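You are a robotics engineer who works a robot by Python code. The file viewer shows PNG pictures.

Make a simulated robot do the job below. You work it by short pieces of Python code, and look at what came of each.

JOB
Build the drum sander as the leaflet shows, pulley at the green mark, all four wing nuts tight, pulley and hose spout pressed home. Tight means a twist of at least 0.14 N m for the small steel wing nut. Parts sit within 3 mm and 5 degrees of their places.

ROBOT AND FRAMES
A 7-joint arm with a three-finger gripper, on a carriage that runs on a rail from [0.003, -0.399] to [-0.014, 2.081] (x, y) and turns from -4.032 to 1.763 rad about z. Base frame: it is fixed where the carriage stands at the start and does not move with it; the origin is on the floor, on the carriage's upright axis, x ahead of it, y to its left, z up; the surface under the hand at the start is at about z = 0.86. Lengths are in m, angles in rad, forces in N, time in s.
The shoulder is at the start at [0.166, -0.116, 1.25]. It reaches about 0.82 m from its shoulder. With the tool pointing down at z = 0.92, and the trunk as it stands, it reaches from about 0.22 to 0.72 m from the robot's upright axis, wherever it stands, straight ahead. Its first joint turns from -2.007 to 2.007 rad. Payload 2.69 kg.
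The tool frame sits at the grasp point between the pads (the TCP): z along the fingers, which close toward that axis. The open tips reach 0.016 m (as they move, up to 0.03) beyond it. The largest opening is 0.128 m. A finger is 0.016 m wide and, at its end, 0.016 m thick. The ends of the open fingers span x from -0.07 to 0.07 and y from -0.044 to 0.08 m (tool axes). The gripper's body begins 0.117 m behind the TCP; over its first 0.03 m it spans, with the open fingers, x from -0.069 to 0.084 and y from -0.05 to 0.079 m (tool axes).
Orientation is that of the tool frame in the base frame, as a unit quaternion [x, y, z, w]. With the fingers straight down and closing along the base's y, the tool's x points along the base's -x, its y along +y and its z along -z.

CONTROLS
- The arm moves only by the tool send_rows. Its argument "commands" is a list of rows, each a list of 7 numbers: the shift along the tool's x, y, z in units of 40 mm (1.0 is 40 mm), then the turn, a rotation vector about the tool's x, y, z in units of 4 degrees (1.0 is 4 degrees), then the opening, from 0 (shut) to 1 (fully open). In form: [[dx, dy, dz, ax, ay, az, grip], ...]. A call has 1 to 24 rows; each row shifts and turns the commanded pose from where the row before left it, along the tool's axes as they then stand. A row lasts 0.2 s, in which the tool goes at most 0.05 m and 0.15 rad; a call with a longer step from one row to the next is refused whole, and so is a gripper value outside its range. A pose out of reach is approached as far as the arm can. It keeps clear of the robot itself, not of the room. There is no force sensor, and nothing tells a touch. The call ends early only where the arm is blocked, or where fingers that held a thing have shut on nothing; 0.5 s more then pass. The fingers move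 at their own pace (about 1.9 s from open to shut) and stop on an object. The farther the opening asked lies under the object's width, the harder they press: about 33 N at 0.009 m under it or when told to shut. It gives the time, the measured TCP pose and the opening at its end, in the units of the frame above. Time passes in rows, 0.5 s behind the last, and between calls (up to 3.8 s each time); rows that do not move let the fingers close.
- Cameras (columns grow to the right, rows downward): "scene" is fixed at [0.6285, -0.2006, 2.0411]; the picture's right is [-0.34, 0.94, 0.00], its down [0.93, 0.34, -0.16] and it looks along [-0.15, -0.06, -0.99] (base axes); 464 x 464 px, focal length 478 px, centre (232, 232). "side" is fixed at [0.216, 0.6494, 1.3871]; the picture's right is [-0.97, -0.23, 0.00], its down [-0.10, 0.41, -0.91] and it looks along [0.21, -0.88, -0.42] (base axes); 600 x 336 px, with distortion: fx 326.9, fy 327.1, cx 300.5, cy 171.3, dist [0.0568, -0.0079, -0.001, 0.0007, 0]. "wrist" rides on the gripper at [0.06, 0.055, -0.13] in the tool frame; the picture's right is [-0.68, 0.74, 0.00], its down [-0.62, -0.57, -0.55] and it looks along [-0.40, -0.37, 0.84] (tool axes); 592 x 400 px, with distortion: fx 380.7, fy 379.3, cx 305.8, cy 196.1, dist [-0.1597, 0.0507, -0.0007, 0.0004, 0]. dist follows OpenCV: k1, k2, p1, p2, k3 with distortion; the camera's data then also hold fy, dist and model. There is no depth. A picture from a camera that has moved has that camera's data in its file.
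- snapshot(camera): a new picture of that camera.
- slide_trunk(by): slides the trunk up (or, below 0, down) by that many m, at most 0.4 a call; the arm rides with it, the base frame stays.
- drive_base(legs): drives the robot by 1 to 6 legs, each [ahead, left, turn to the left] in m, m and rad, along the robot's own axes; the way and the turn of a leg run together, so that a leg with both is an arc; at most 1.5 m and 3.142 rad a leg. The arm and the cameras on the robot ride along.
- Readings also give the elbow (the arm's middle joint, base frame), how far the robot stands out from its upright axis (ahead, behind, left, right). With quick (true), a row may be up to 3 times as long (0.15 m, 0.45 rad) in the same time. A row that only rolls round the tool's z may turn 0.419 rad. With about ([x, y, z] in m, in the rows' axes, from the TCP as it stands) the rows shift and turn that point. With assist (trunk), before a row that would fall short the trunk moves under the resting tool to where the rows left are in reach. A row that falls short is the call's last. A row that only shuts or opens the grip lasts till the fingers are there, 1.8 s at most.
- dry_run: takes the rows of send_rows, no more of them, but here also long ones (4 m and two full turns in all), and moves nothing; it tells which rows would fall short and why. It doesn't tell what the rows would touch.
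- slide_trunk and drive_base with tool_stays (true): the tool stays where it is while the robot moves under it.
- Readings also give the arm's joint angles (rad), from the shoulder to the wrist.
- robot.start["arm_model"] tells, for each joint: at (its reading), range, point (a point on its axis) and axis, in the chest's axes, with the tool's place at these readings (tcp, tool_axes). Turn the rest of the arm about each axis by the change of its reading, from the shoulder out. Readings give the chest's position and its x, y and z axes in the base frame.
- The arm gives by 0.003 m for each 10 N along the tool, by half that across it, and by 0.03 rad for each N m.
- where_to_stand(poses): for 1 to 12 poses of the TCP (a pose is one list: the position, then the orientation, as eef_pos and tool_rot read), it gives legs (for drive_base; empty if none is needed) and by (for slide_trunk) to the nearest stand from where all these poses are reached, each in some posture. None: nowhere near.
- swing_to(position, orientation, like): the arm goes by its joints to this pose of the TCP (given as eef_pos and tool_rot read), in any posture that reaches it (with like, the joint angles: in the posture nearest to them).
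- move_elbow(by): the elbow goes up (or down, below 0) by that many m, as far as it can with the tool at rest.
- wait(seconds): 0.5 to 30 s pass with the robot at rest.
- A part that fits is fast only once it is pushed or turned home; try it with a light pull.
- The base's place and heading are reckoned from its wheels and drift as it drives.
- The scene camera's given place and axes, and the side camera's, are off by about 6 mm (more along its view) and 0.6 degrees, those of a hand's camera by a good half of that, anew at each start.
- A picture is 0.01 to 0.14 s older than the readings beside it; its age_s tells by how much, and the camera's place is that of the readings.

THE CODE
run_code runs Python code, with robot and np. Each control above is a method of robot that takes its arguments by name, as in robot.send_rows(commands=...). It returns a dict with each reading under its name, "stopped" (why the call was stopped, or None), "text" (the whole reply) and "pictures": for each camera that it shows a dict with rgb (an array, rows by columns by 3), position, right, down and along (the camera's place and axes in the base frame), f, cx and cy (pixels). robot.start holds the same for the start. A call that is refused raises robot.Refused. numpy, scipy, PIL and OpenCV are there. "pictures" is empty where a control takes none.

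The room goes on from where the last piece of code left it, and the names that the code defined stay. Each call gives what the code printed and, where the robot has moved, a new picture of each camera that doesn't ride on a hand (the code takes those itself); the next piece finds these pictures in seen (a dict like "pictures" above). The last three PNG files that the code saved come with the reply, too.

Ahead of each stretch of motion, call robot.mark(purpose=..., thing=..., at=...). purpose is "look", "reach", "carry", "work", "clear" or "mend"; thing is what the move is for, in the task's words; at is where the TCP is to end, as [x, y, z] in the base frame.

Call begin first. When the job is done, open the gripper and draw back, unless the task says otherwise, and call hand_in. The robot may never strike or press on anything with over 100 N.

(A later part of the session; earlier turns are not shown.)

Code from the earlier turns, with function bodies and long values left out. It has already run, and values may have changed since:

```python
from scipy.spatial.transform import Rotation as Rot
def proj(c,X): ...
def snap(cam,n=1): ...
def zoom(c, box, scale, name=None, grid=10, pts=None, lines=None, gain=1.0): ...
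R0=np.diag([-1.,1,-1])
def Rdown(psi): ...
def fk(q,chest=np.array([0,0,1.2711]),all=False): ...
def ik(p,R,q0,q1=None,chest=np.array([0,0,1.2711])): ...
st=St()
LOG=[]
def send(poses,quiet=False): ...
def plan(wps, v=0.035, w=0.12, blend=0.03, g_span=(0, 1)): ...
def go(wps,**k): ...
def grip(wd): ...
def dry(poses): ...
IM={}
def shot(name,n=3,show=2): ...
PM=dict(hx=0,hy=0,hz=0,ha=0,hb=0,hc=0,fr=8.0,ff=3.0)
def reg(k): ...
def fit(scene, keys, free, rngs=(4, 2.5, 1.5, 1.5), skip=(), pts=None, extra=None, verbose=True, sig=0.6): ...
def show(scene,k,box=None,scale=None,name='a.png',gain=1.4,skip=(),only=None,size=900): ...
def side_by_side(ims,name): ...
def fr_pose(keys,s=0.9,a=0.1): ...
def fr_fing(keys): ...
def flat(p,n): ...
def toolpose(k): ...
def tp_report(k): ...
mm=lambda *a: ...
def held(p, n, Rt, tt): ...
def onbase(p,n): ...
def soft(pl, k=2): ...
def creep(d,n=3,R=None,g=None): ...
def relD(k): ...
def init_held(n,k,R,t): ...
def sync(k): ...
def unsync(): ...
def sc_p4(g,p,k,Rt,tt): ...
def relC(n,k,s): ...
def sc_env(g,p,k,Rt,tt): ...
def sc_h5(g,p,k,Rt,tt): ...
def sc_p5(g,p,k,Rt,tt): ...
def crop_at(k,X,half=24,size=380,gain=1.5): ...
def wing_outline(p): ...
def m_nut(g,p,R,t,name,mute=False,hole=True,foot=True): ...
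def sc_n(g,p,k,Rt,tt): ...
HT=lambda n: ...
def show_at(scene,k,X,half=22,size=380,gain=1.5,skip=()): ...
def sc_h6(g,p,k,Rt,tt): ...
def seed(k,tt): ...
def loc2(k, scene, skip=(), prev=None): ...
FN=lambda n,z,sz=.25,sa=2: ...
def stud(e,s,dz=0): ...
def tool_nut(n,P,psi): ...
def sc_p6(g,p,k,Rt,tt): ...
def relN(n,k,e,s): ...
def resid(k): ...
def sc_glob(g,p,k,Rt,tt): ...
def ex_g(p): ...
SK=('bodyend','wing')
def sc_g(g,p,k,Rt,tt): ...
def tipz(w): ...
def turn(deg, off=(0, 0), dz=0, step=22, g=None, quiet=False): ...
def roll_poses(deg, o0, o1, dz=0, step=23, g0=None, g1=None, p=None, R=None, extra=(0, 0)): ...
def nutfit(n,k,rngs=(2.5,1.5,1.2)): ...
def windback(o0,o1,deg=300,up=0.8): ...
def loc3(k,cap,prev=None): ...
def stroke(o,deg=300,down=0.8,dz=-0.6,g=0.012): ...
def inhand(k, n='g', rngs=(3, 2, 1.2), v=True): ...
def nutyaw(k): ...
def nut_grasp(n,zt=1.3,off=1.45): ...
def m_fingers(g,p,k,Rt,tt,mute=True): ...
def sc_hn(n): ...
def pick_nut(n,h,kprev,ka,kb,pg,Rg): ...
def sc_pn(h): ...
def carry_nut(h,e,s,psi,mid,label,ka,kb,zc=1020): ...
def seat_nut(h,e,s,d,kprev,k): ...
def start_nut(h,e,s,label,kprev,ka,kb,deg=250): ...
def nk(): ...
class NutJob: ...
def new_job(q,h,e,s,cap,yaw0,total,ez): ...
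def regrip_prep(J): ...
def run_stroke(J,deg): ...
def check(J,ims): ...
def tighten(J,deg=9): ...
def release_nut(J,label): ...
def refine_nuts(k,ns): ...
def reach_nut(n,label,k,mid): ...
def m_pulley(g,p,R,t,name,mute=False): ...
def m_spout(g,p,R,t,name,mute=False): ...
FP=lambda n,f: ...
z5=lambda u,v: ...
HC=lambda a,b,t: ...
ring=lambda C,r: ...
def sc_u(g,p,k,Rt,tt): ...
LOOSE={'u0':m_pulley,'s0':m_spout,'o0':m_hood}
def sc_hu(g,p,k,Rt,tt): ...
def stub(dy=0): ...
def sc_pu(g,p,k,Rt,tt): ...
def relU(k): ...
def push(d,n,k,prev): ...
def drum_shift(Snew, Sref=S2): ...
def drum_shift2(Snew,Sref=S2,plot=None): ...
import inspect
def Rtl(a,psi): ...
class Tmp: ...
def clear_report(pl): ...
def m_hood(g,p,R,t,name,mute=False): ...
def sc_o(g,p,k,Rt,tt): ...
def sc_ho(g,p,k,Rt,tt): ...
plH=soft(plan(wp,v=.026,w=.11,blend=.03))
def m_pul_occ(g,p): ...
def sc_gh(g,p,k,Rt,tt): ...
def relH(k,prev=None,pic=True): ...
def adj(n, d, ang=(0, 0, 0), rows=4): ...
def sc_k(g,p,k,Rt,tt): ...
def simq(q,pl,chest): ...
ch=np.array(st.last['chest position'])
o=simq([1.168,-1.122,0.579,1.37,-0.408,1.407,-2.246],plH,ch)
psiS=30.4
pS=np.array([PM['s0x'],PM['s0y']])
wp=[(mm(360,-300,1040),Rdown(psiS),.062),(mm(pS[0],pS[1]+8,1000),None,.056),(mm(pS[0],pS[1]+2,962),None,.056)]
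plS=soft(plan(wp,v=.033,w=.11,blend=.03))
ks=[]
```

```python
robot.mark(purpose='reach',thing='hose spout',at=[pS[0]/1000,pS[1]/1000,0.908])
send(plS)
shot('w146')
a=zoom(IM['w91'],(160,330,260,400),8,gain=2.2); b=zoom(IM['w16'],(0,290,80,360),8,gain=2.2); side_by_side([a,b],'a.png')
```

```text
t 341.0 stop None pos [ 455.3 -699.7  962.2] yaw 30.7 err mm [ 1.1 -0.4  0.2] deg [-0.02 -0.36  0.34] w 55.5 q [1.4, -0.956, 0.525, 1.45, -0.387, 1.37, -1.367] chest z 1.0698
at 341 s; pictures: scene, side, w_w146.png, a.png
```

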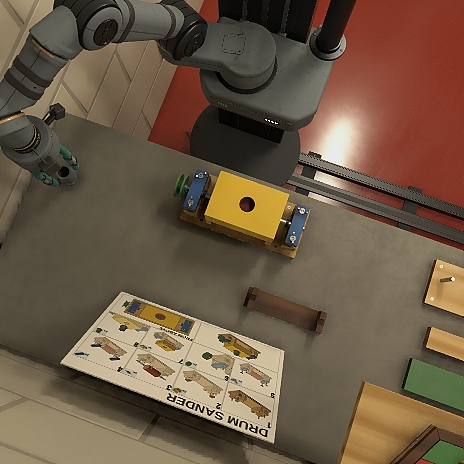

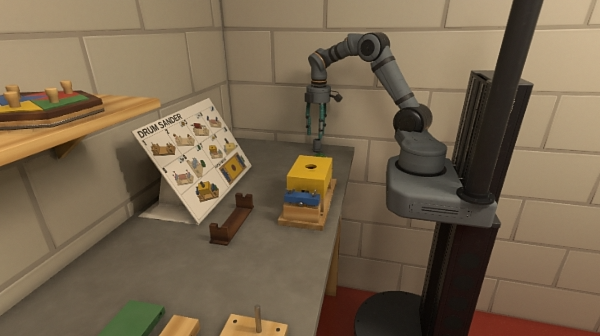

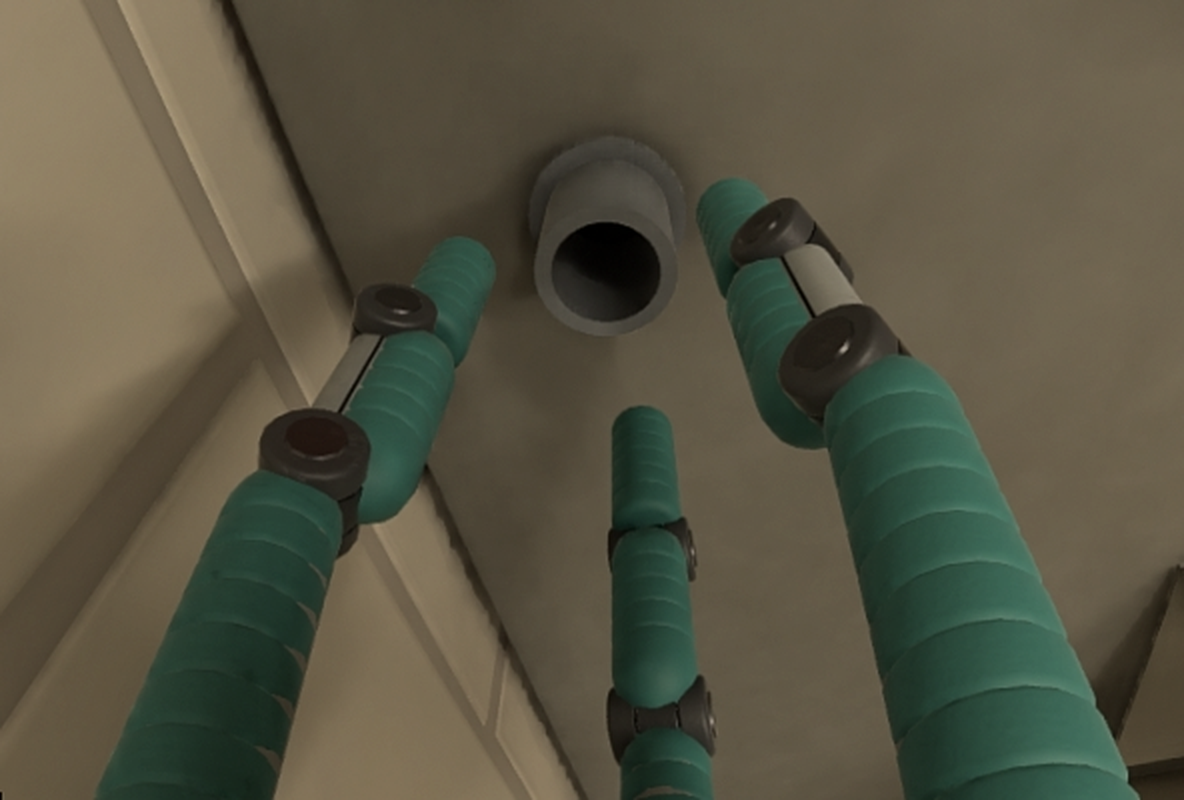

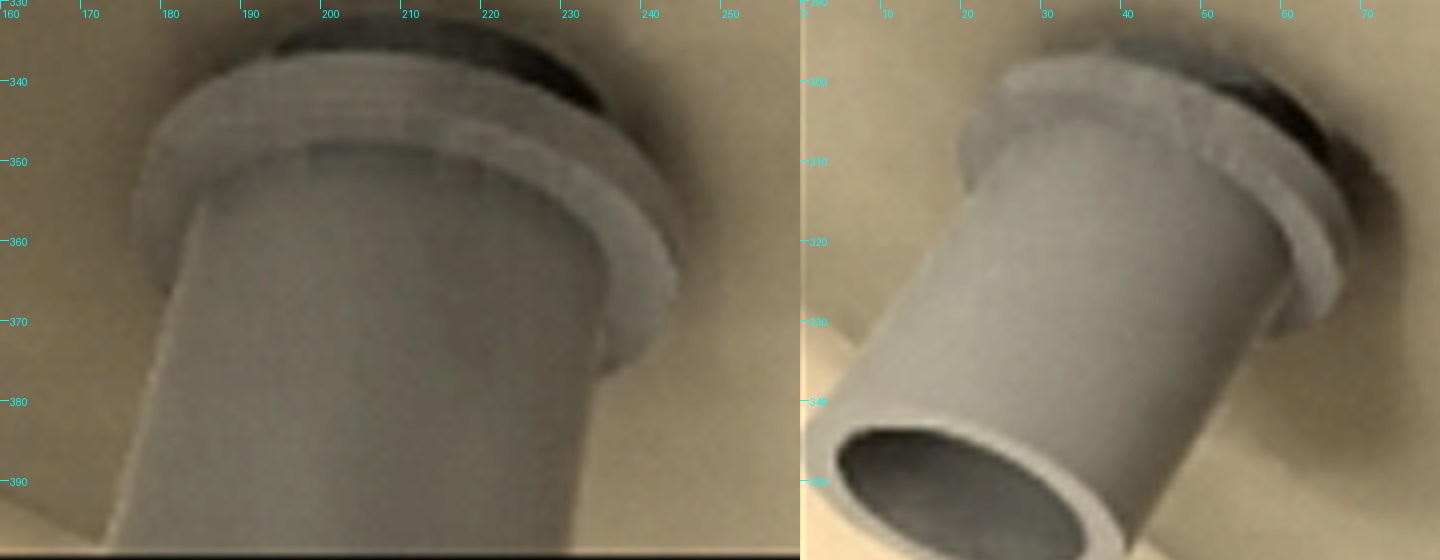

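```python
def sc_s(g,p,k,Rt,tt):
    m_fingers(g,p,k,Rt,tt,True); m_spout(g,p,*flat(p,'s0'),'s0')
ksS=['w146','w91','w16','w20','w14']
for k in ksS:
    if 'img' not in IM[k]: reg(k)
print([ (k,np.round(toolpose(k)[0]-IM[k]['tp']*1000,1)) for k in ksS])
PM['sP']=17.; PM['sf0']=9.; PM['sf1']=15.
fit(sc_s,ksS,{'s0x':3,'s0y':3,**fr_pose(ksS,1.2,.15)},rngs=(5,3,2),verbose=('s',),skip=('foot','plug','fl0','fl1'))
fit(sc_s,ksS,{'s0x':3,'s0y':3,'sR':1,'sr':1,'sh':2,'sF':1,'sf0':3,'sf1':3,'sP':(17.4,.3),**fr_pose(ksS,1.2,.15)},rngs=(3,2,1.5,1.2),verbose=('s',))
side_by_side([show(sc_s,k,only=('s0',),name=None,gain=2.2,size=520) for k in ksS[:3]],'a.png')
tp_report('w146')
```

```text
[('w146', array([-2.1,  0.2,  1.5])), ('w91', array([-1.1,  1.1,  0.2])), ('w16', array([0.1, 1.3, 1.2])), ('w20', array([-0.7,  0.5,  0.9])), ('w14', array([-0. ,  0.3,  0.6]))]
w146:n159/0.10px w91:n29/0.09px w16:n90/0.12px w20:n74/0.12px w14:n95/0.11px
s0x=454.23(0.63)  s0y=-700.81(0.73)
w146:n216/0.10px w91:n96/0.13px w16:n142/0.12px w20:n124/0.13px w14:n140/0.12px
s0x=454.50(0.66)  s0y=-701.22(0.79)  sR=18.42(0.06)  sr=14.06(0.06)  sh=53.93(0.22)  sF=23.67(0.12)  sf0=8.55(0.23)  sf1=17.42(0.25)  sP=17.36(0.21)
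w146 tool [ 454.18 -699.48  962.5 ] yaw 30.80 | -cmd [-0.04 -0.19  0.5 ] [-0.25 -0.31  0.4 ] | -read [-1.12  0.22  0.3 ] [-0.23  0.05  0.06] | w 55.5 r 35.75 35.75 35.75 tip 30.07
at 341 s; pictures: a.png
```

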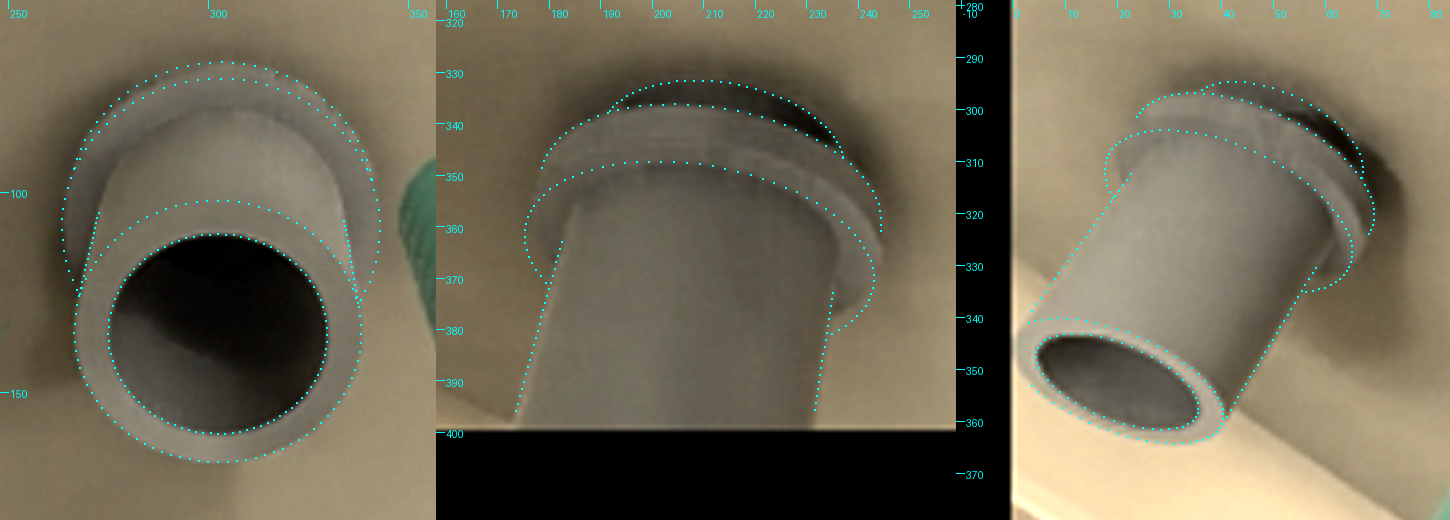

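```python
def m_spout(g,p,R,t,name,mute=False):
    g.frame(R,t,name,mute); h=p['sh']; f1=p['sf1']
    g.circ((0,0,h),p['sR'],'top'); g.circ((0,0,h),p['sr'],'bore')
    zs=np.linspace(f1,h,5); rs=np.linspace(p['sR0'],p['sR'],9)[1::2]
    for i in range(4):
        g.sil((0,0,zs[i]),(0,0,zs[i+1]),rs[i],'tube'); g.ocyl((0,0,zs[i]),(0,0,zs[i+1]),rs[i]-.2)
    g.circ((0,0,f1),p['sR0'],'neck')
    g.circ((0,0,f1),p['sF'],'fl1'); g.circ((0,0,p['sf0']),p['sF'],'fl0'); g.ocyl((0,0,p['sf0']),(0,0,f1),p['sF'])
    g.circ((0,0,0),p['sP'],'foot'); g.sil((0,0,0),(0,0,p['sf0']),p['sP'],'plug'); g.ocyl((0,0,0),(0,0,p['sf0']),p['sP'])
LOOSE['s0']=m_spout; PM['sR0']=17.6; PM['sf1']=14.; PM['sf0']=8.3
fit(sc_s,ksS,{'s0x':3,'s0y':3,'sR':1,'sR0':1,'sr':1,'sh':2,'sF':1,'sf0':1,'sf1':1,'sP':(17.4,.3),**fr_pose(ksS,1.2,.15)},rngs=(1.5,1.5,1.2,1.2),verbose=('s',))
side_by_side([show(sc_s,k,only=('s0',),name=None,gain=2.2,size=520) for k in ksS[:3]],'a.png')
tp_report('w146')
```

```text
w146:n264/0.11px w91:n145/0.11px w16:n174/0.10px w20:n160/0.11px w14:n176/0.12px
s0x=454.54(0.66)  s0y=-701.22(0.79)  sR=18.44(0.07)  sR0=18.47(0.08)  sr=14.08(0.06)  sh=53.92(0.21)  sF=23.96(0.09)  sf0=8.79(0.21)  sf1=13.85(0.21)  sP=17.34(0.21)
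w146 tool [ 454.12 -699.46  962.81] yaw 30.80 | -cmd [-0.1  -0.16  0.81] [-0.23 -0.23  0.4 ] | -read [-1.18  0.24  0.61] [-0.21  0.13  0.06] | w 55.5 r 35.75 35.75 35.75 tip 30.07
at 341 s; pictures: a.png
```

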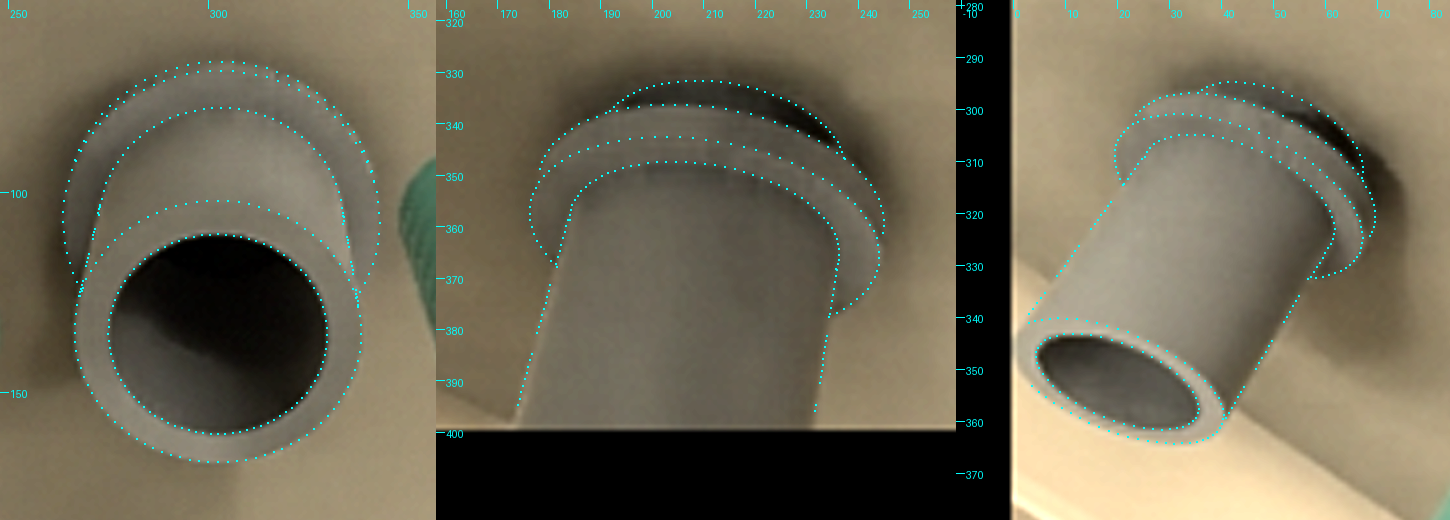

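```python
pS=np.array([PM['s0x'],PM['s0y']]); zS=PM['zt']+19.5+tipz(36)
send(soft(plan([(mm(pS[0],pS[1],zS),None,None)],v=.018)))
shot('w147',show=0)
def sc_s2(g,p,k,Rt,tt):
    m_fingers(g,p,k,Rt,tt,False); m_spout(g,p,*flat(p,'s0'),'s0')
loc2('w147',sc_s2,skip=SK,prev='w146'); tt,Rt=toolpose('w147'); print(tt-[*pS,zS])
show(sc_s2,'w147',(200,60,420,290),4.5,'a.png',gain=1.8)
```

```text
t 342.7 stop None pos [ 454.7 -705.   910. ] yaw 30.7 err mm [ 0.2 -3.8  0.8] deg [-0.02 -0.36  0.34] w 55.5 q [1.438, -0.995, 0.613, 1.525, -0.319, 1.169, -1.299] chest z 1.0698
n 380 med 0.12 w147 tool [ 454.76 -703.17  910.08] yaw 30.78 | -cmd [ 0.22 -1.95  0.88] [-0.19 -0.1   0.38] | -read [0.06 1.83 0.08] [-0.17  0.26  0.03] | w 55.5 r 35.69 35.86 35.59 tip 29.71
[ 0.22368334 -1.94930066  0.88077729]
at 343 s; pictures: scene, side, a.png
```

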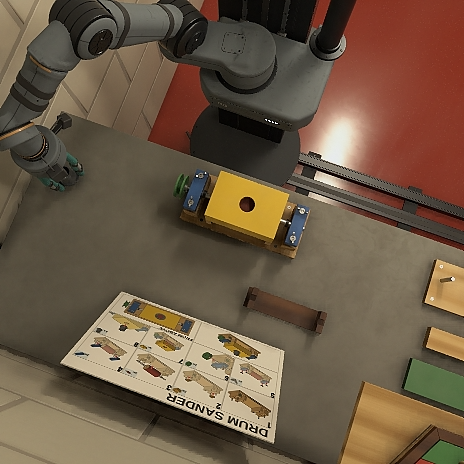

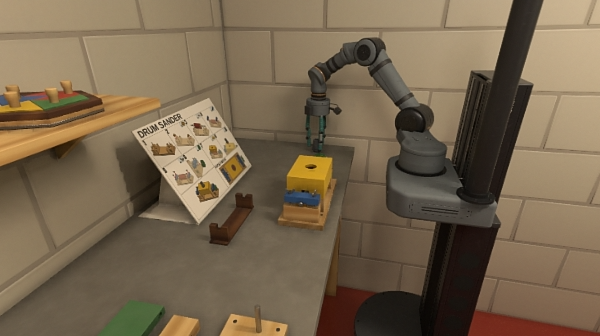

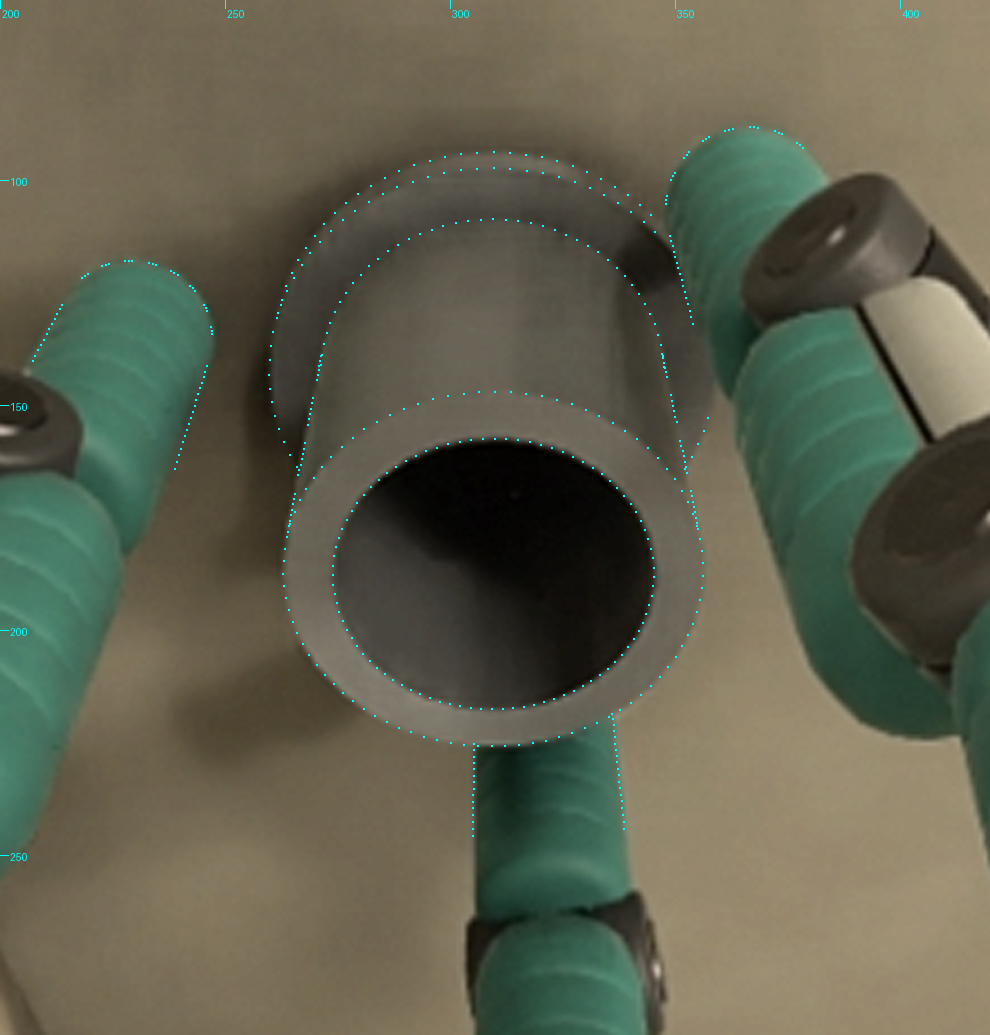

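```python
p1=st.cp+mm(-.1,1.4,-.5)
send([(st.cp+(p1-st.cp)*.7,st.cR,.049/.128),(p1,st.cR,.044/.128),(p1,st.cR,.024/.128)])
shot('w148',show=0); loc2('w148',sc_s2,skip=SK,prev='w147')
init_held('hs','w148',*flat(PM,'s0'))
def sc_hs(g,p,k,Rt,tt):
    m_fingers(g,p,k,Rt,tt,False); m_spout(g,p,*held(p,'hs',Rt,tt),'hs')
FS={'hs'+q:(3 if q in 'xyz' else 4) for q in 'xyzab'}
fit(sc_hs,['w148'],{**FS,**fr_fing(['w148'])},verbose=('hs',))
show(sc_hs,'w148',(200,60,420,290),4.5,'a.png',gain=1.8)
```

```text
t 343.9 stop None pos [ 455.  -701.2  907.6] yaw 30.7 err mm [ 0.6 -1.4 -1.1] deg [-0.02 -0.36  0.34] w 35.7 q [1.438, -1.0, 0.613, 1.532, -0.318, 1.161, -1.29] chest z 1.0698
n 222 med 0.11 w148 tool [ 453.81 -701.08  908.9 ] yaw 30.63 | -cmd [-0.63 -1.27  0.2 ] [-0.14 -0.21  0.23] | -read [-1.19  0.12  1.3 ] [-0.12  0.15 -0.11] | w 35.7 r 25.02 25.01 25.09 tip 29.83
hs [  0.47  -0.29 -49.16   0.23   0.11 -30.63]
w148:n223/0.10px
hsx=0.42(0.13)  hsy=-0.34(0.16)  hsz=-49.12(0.19)  hsa=0.16(0.18)  hsb=0.15(0.14)
at 344 s; pictures: scene, side, a.png
```

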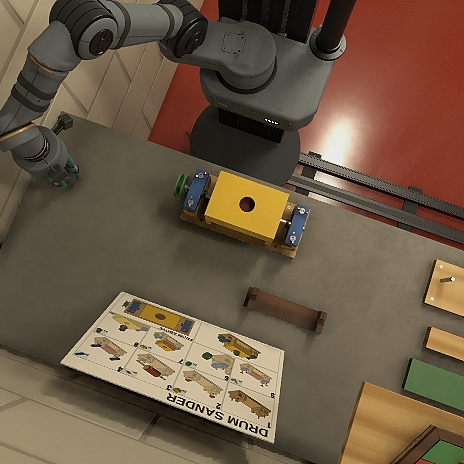

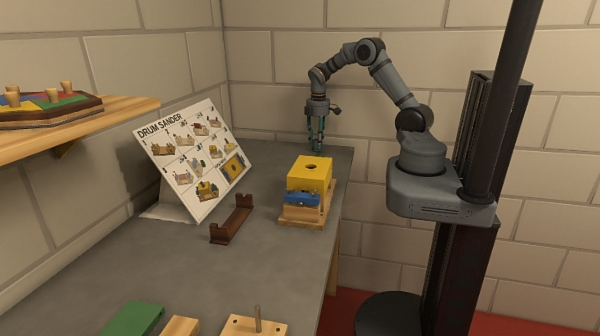

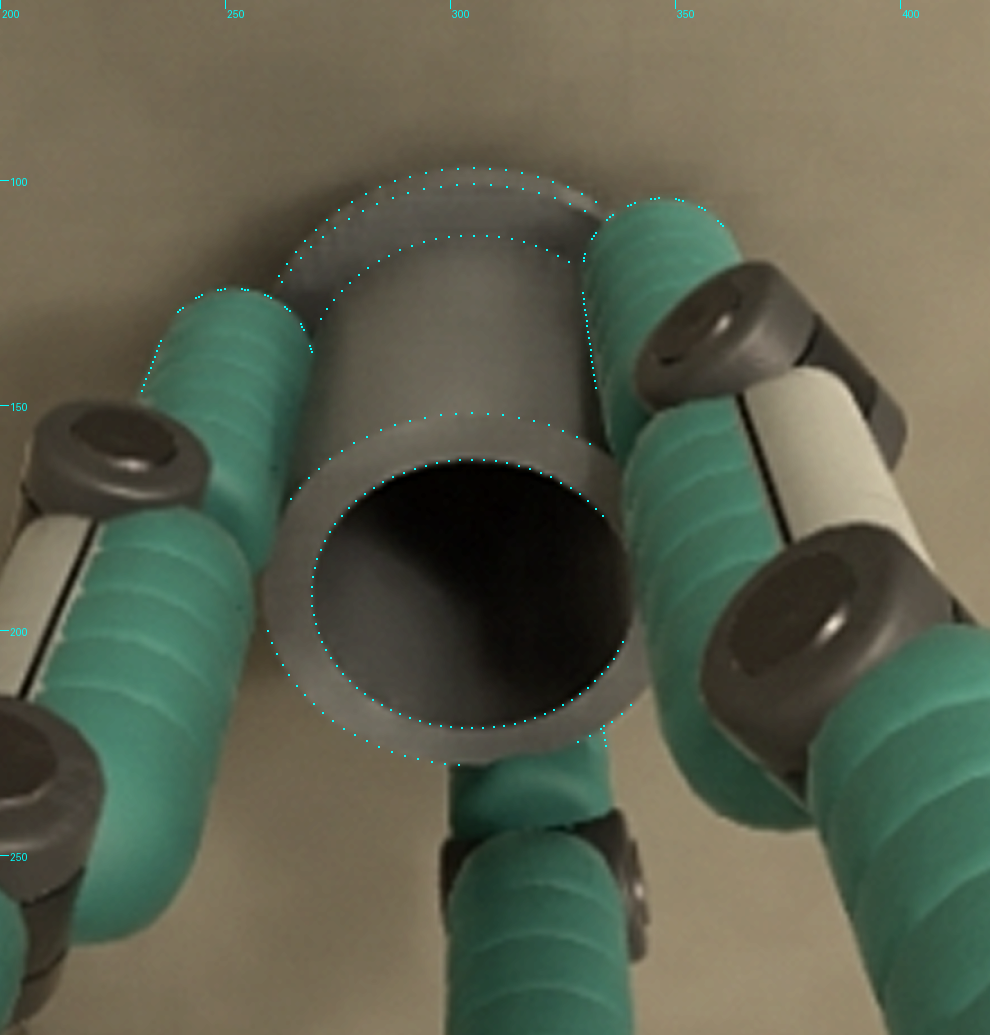

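```python
del LOOSE['s0']
PM['p7a']=PM['p7b']=0.; PM['p7z']=PM['Wh']; PM['p7x']=.25; PM['p7y']=.4
def seatS():
    R,t=onbase(PM,'p7'); return t+R@np.array([PM['ohx'],PM['ohy'],PM['oh']-PM['sf0']])
pT2=seatS()-(Rdown(psiS)@R0)@np.array([PM['hs'+q] for q in 'xyz']); print(pT2)
robot.mark(purpose='carry',thing='hose spout',at=list(pT2/1000))
RS=Rot.from_rotvec(np.radians([-.15,.25,0])).as_matrix()@Rdown(psiS)
wp=[(st.cp+mm(0,4,50),None,None),(mm(425,-480,1072),None,None),(mm(pT2[0],pT2[1],1078),RS,None),(mm(pT2[0],pT2[1],pT2[2]+29),RS,None)]
pl=soft(plan(wp,v=.032,w=.11,blend=.03))
print(len(pl)); r=dry(pl)
if 'every row' in r['text']:
    send(pl); shot('w149')
```

```text
[ 391.33050649 -250.3057651  1023.76382088]
21
every row is in reach
t 348.4 stop None pos [ 391.6 -252.1 1054.6] yaw 30.5 err mm [ 0.3 -1.8  1.8] deg [ 0.12 -0.14  0.09] w 35.7 q [0.756, -1.573, 0.147, 1.621, -0.494, 1.646, -0.209] chest z 1.0656
at 348 s; pictures: scene, side, w_w149.png
```

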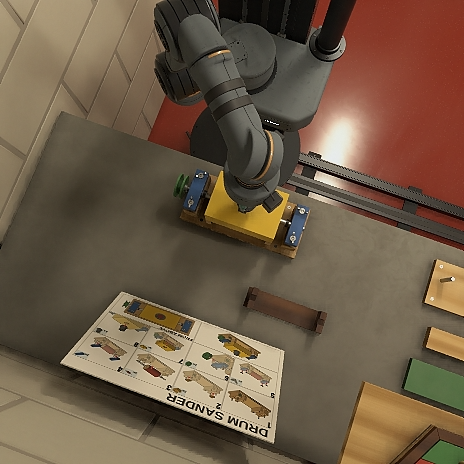

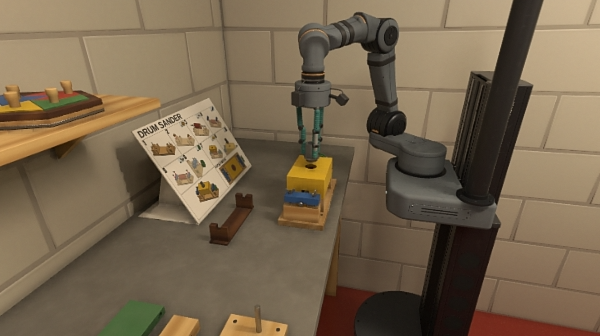

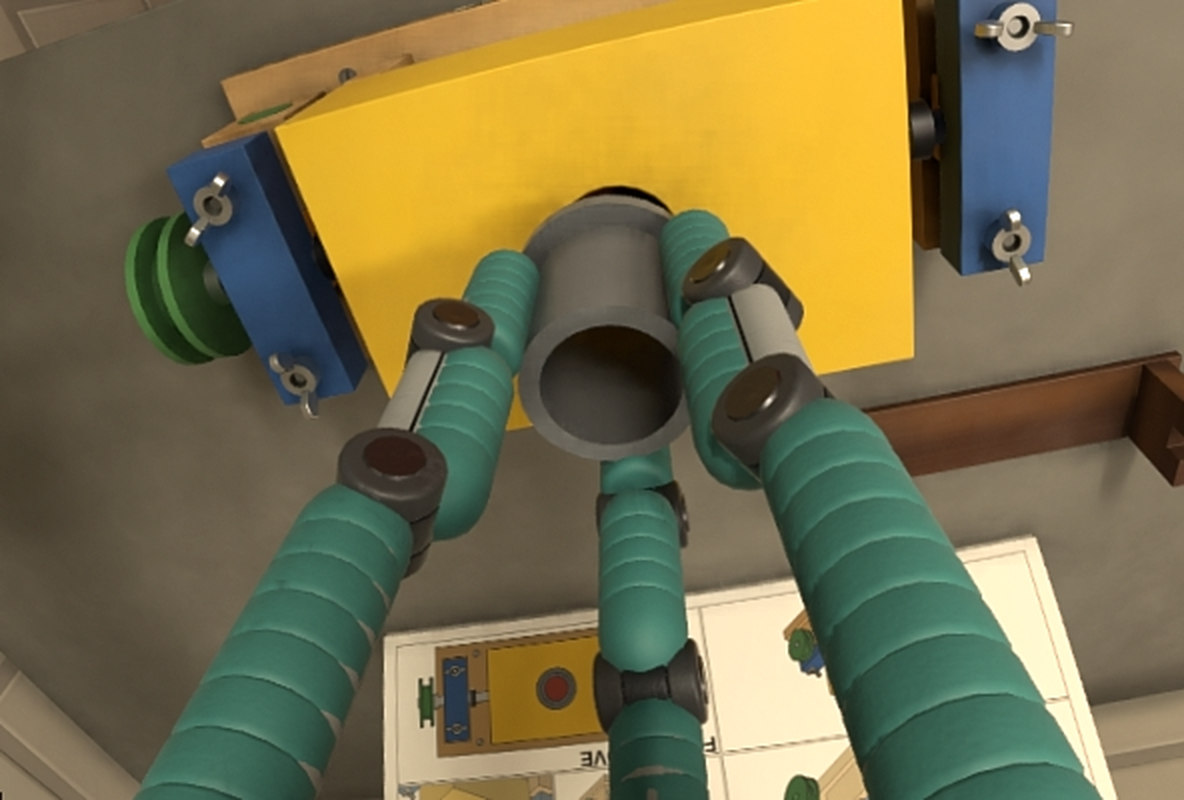

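```python
def sc_ks(g,p,k,Rt,tt):
    sc_k(g,p,k,Rt,tt)
    if int(k[1:])>=149: m_spout(g,p,*held(p,'hs',Rt,tt),'hs')
loc2('w149',sc_ks,skip=SK+('hs.',))
fit(sc_ks,['w145','w149'],{'p7x':1,'p7y':1,'p7c':.5,'p7z':.4,'ohx':.5,'ohy':.5,**FS,**{k+'.'+q:(1 if q in 'xyz' else .15) for k in ('w145','w149') for q in 'xyzabc'}},rngs=(3,2,1.5,1.2),verbose=('p7','oh','hs'),skip=SK)
def relS(k,prev=None,pic=True):
    loc2(k,sc_ks,skip=SK+('hs.',),prev=prev)
    fit(sc_ks,[k],FS,rngs=(4,2.5,1.5,1.2),verbose=('hs',),skip=SK)
    tt,Rt=toolpose(k); Rw,tw=held(PM,'hs',Rt,tt)
    e=tw-seatS(); a=np.degrees(np.cross([0,0,1],Rw[:,2]))
    print('spout off seat',np.round(e,2),'tilt',np.round(a[:2],2))
    if pic: show(sc_ks,k,(40,0,570,300),2.6,'a.png',gain=1.1)
    return e,a
e,a=relS('w149')
```

```text
n 689 med 0.27 w149 tool [ 389.59 -251.8  1054.52] yaw 30.46 | -cmd [-1.74 -1.5   1.75] [ 0.18 -0.1   0.06] | -read [-2.01  0.3  -0.08] [ 0.06  0.04 -0.03] | w 35.7 r 24.94 24.94 25.06 tip 29.70
w145:n806/0.24px w149:n858/0.19px
p7x=0.33(0.06)  p7y=0.56(0.08)  p7c=-90.03(0.04)  p7z=62.24(0.09)  ohx=0.08(0.09)  ohy=-0.11(0.08)  hsx=0.49(0.11)  hsy=-0.18(0.14)  hsz=-49.07(0.18)  hsa=0.30(0.16)  hsb=0.05(0.13)
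n 681 med 0.23 w149 tool [ 389.59 -251.45 1054.29] yaw 30.42 | -cmd [-1.74 -1.14  1.52] [ 0.06 -0.12  0.02] | -read [-2.01  0.65 -0.31] [-0.06  0.02 -0.07] | w 35.7 r 24.94 24.94 25.06 tip 29.70
w149:n855/0.18px
hsx=0.49(0.11)  hsy=-0.18(0.14)  hsz=-49.07(0.18)  hsa=0.30(0.16)  hsb=0.05(0.13)
spout off seat [-1.84 -1.13 30.98] tilt [0.14 0.33]
at 348 s; pictures: a.png
```

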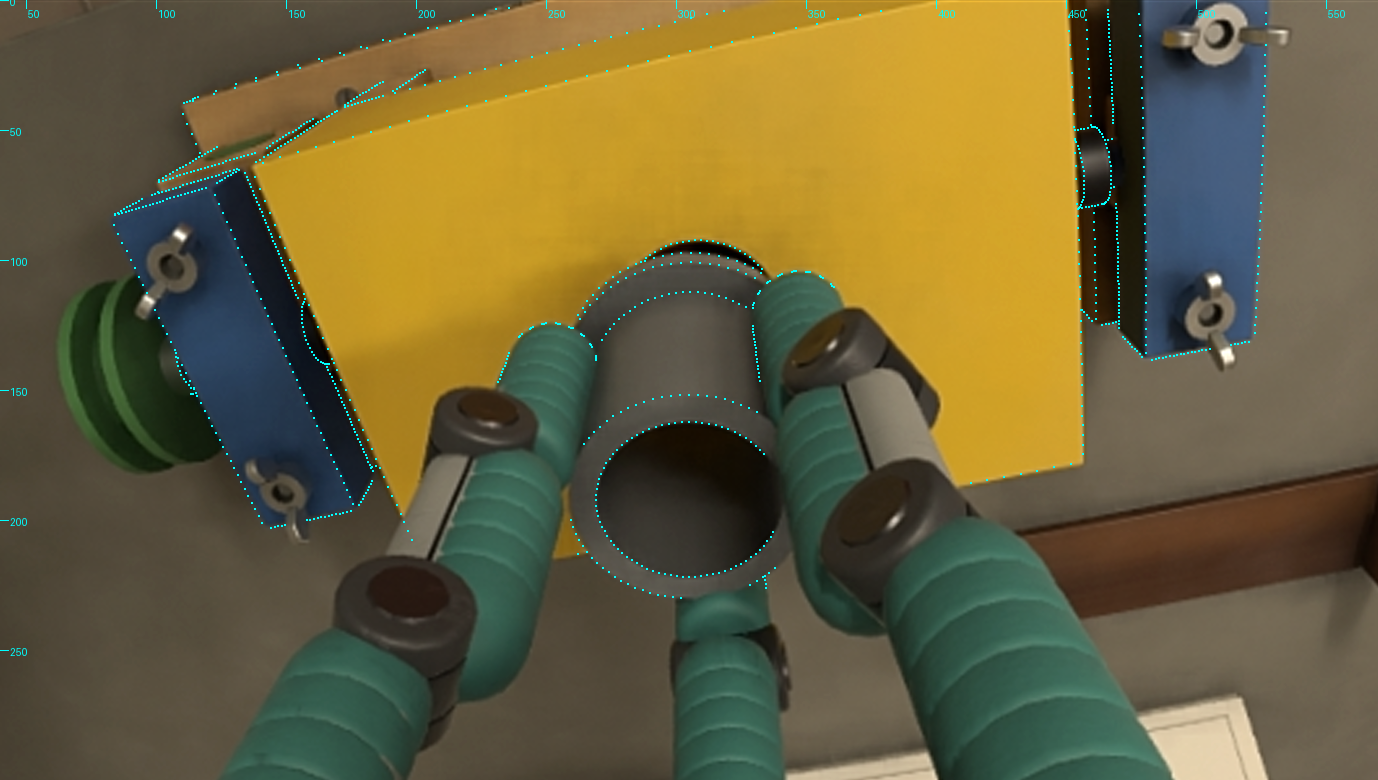

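```python
creep((1.4,.8,-16.5),5)
shot('w150',show=0); e,a=relS('w150','w149')
```

```text
t 349.9 stop None pos [ 391.8 -252.6 1034.7] yaw 30.5 err mm [-0.9 -3.1 -1.6] deg [ 0.12 -0.14  0.09] w 35.7 q [0.778, -1.593, 0.169, 1.67, -0.457, 1.555, -0.176] chest z 1.0656
n 662 med 0.24 w150 tool [ 390.85 -251.27 1036.26] yaw 30.43 | -cmd [-1.88 -1.76  0.  ] [ 0.05 -0.12  0.03] | -read [-0.95  1.33  1.56] [-0.07  0.02 -0.06] | w 35.7 r 24.97 24.97 25.06 tip 29.68
w150:n831/0.18px
hsx=0.45(0.10)  hsy=-0.27(0.14)  hsz=-49.12(0.17)  hsa=0.25(0.15)  hsb=0.12(0.12)
spout off seat [-0.58 -1.05 12.91] tilt [0.05 0.36]
at 350 s; pictures: scene, side, a.png
```

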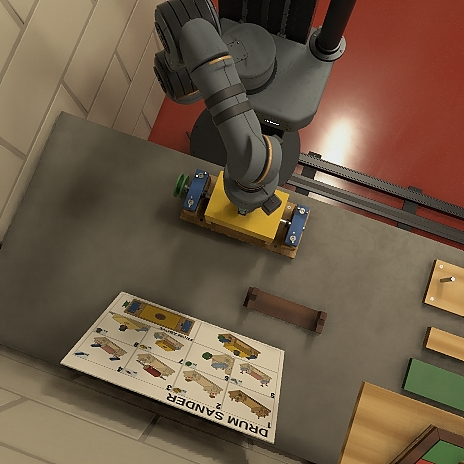

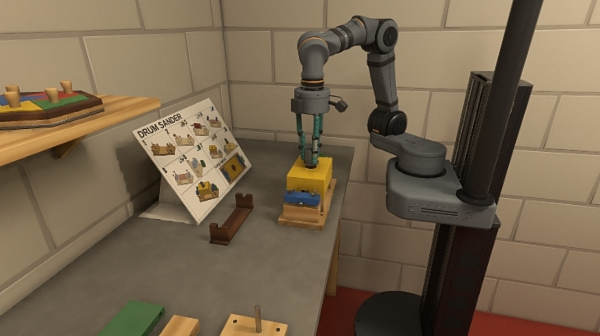

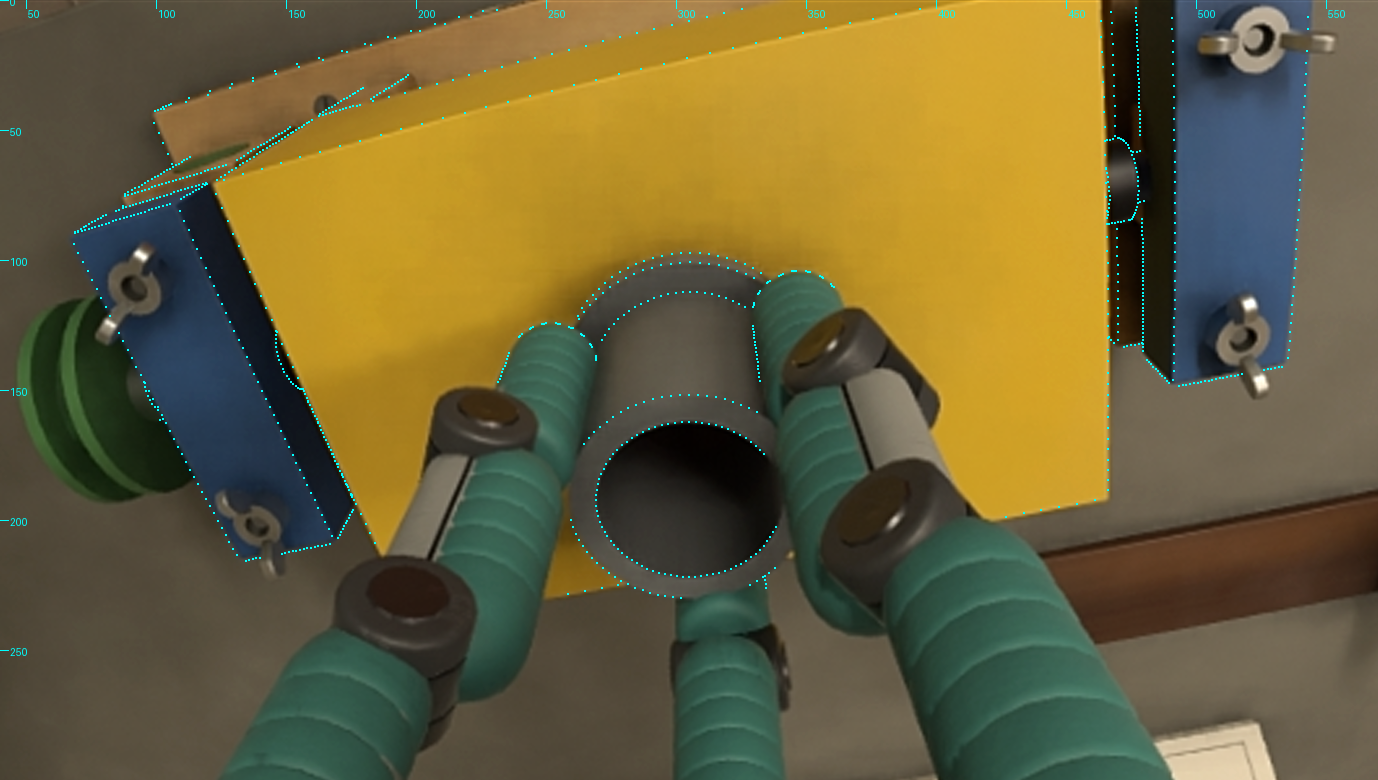

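```python
creep((.4,.7,-2.6),3)
shot('w151',show=0); e,a=relS('w151','w150',pic=False)
```

```text
t 350.9 stop None pos [ 392.4 -250.3 1034.8] yaw 30.5 err mm [-0.7 -1.5  1.1] deg [ 0.01 -0.17  0.09] w 35.7 q [0.777, -1.593, 0.175, 1.672, -0.454, 1.546, -0.169] chest z 1.0656
n 633 med 0.23 w151 tool [ 391.31 -249.6  1034.13] yaw 30.47 | -cmd [-1.82 -0.8   0.46] [-0.03 -0.12  0.07] | -read [-1.09  0.7  -0.67] [-0.04  0.05 -0.02] | w 35.7 r 24.95 24.95 25.06 tip 29.68
w151:n802/0.18px
hsx=0.45(0.11)  hsy=-0.27(0.14)  hsz=-49.14(0.17)  hsa=0.26(0.15)  hsb=0.13(0.13)
spout off seat [-0.11  0.54 10.75] tilt [-0.03  0.37]
at 351 s; pictures: scene, side
```

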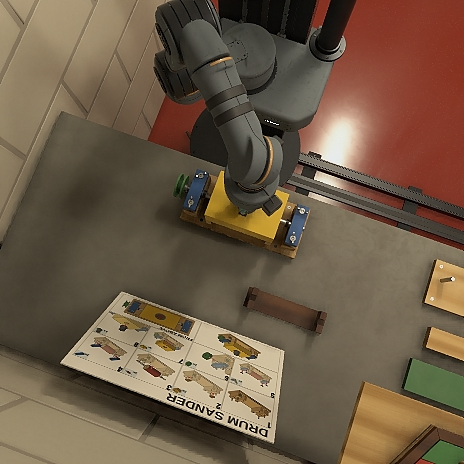

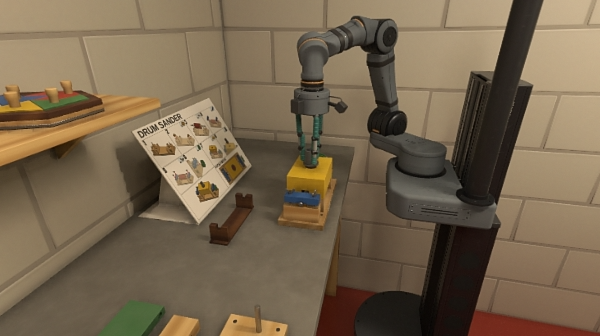

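```python
p0=st.cp.copy()
send([(p0+mm(*d),st.cR,st.g) for d in [(0,-.3,-1.2),(0,-.3,-3),(0,-.3,-4.8),(0,-.3,-5.5)]])
shot('w152',show=0); e,a=relS('w152','w151',pic=False)
```

```text
t 351.9 stop None pos [ 391.9 -251.6 1027.6] yaw 30.5 err mm [-1.2 -2.5 -0.6] deg [ 0.01 -0.17  0.09] w 35.7 q [0.785, -1.6, 0.182, 1.686, -0.443, 1.517, -0.161] chest z 1.0656
n 636 med 0.24 w152 tool [ 391.66 -250.04 1028.16] yaw 30.44 | -cmd [-1.47 -0.94 -0.01] [-0.03 -0.12  0.04] | -read [-0.24  1.56  0.56] [-0.04  0.05 -0.05] | w 35.7 r 24.96 24.96 25.05 tip 29.70
w152:n805/0.18px
hsx=0.50(0.12)  hsy=-0.25(0.14)  hsz=-49.15(0.18)  hsa=0.28(0.16)  hsb=0.08(0.14)
spout off seat [0.27 0.14 4.77] tilt [0.02 0.34]
at 352 s; pictures: scene, side
```

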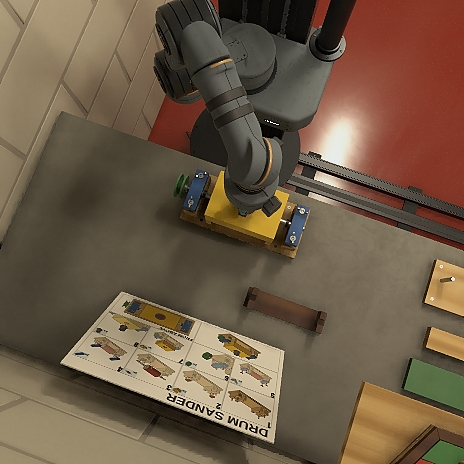

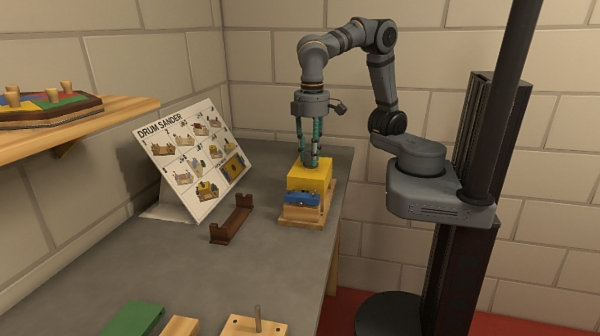

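```python
robot.mark(purpose='work',thing='hose spout',at=list(pT2/1000))
creep((0,0,-9),4)
shot('w153',show=0); e,a=relS('w153','w152',pic=False)
creep((0,0,-6.5),4)
shot('w154',show=0)
```

```text
t 353.0 stop None pos [ 391.1 -251.2 1024.1] yaw 30.5 err mm [-2.  -2.1  4.9] deg [ 0.1  -0.5   0.09] w 35.7 q [0.791, -1.607, 0.185, 1.7, -0.436, 1.492, -0.147] chest z 1.0672
n 610 med 0.23 w153 tool [ 391.03 -249.89 1024.59] yaw 30.43 | -cmd [-2.1  -0.78  5.42] [-0.05 -0.45  0.03] | -read [-0.07  1.31  0.49] [-0.15  0.05 -0.07] | w 35.7 r 24.97 24.98 25.06 tip 29.68
w153:n779/0.17px
hsx=0.48(0.11)  hsy=-0.34(0.15)  hsz=-49.09(0.18)  hsa=0.13(0.16)  hsb=-0.06(0.13)
spout off seat [-0.04  0.2   1.27] tilt [-0.05 -0.19]
t 354.1 stop None pos [ 391.  -251.3 1024. ] yaw 30.5 err mm [-2.1 -2.2 11.3] deg [ 0.24 -0.58  0.09] w 35.7 q [0.789, -1.607, 0.187, 1.7, -0.435, 1.487, -0.145] chest z 1.0667
at 354 s; pictures: scene, side
```

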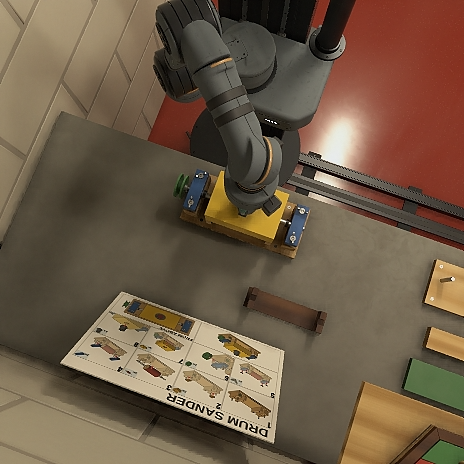

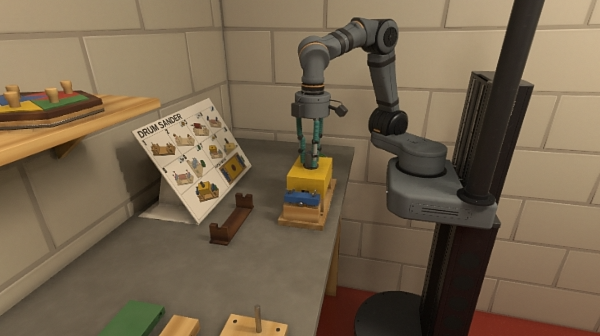

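```python
e,a=relS('w154')
cd=snap('side',6); zoom(cd,(270,130,350,230),9,'b.png',gain=1.3)
```

```text
n 604 med 0.23 w154 tool [ 390.91 -250.02 1024.53] yaw 30.40 | -cmd [-2.22 -0.91 11.87] [ 0.12 -0.61 -0.  ] | -read [-0.09  1.28  0.53] [-0.12 -0.03 -0.09] | w 35.7 r 24.95 24.96 25.04 tip 29.69
w154:n782/0.17px
hsx=0.46(0.11)  hsy=-0.38(0.15)  hsz=-49.05(0.18)  hsa=0.06(0.16)  hsb=0.05(0.13)
spout off seat [-0.02  0.17  1.25] tilt [-0.01 -0.28]
at 354 s; pictures: a.png, b.png
```

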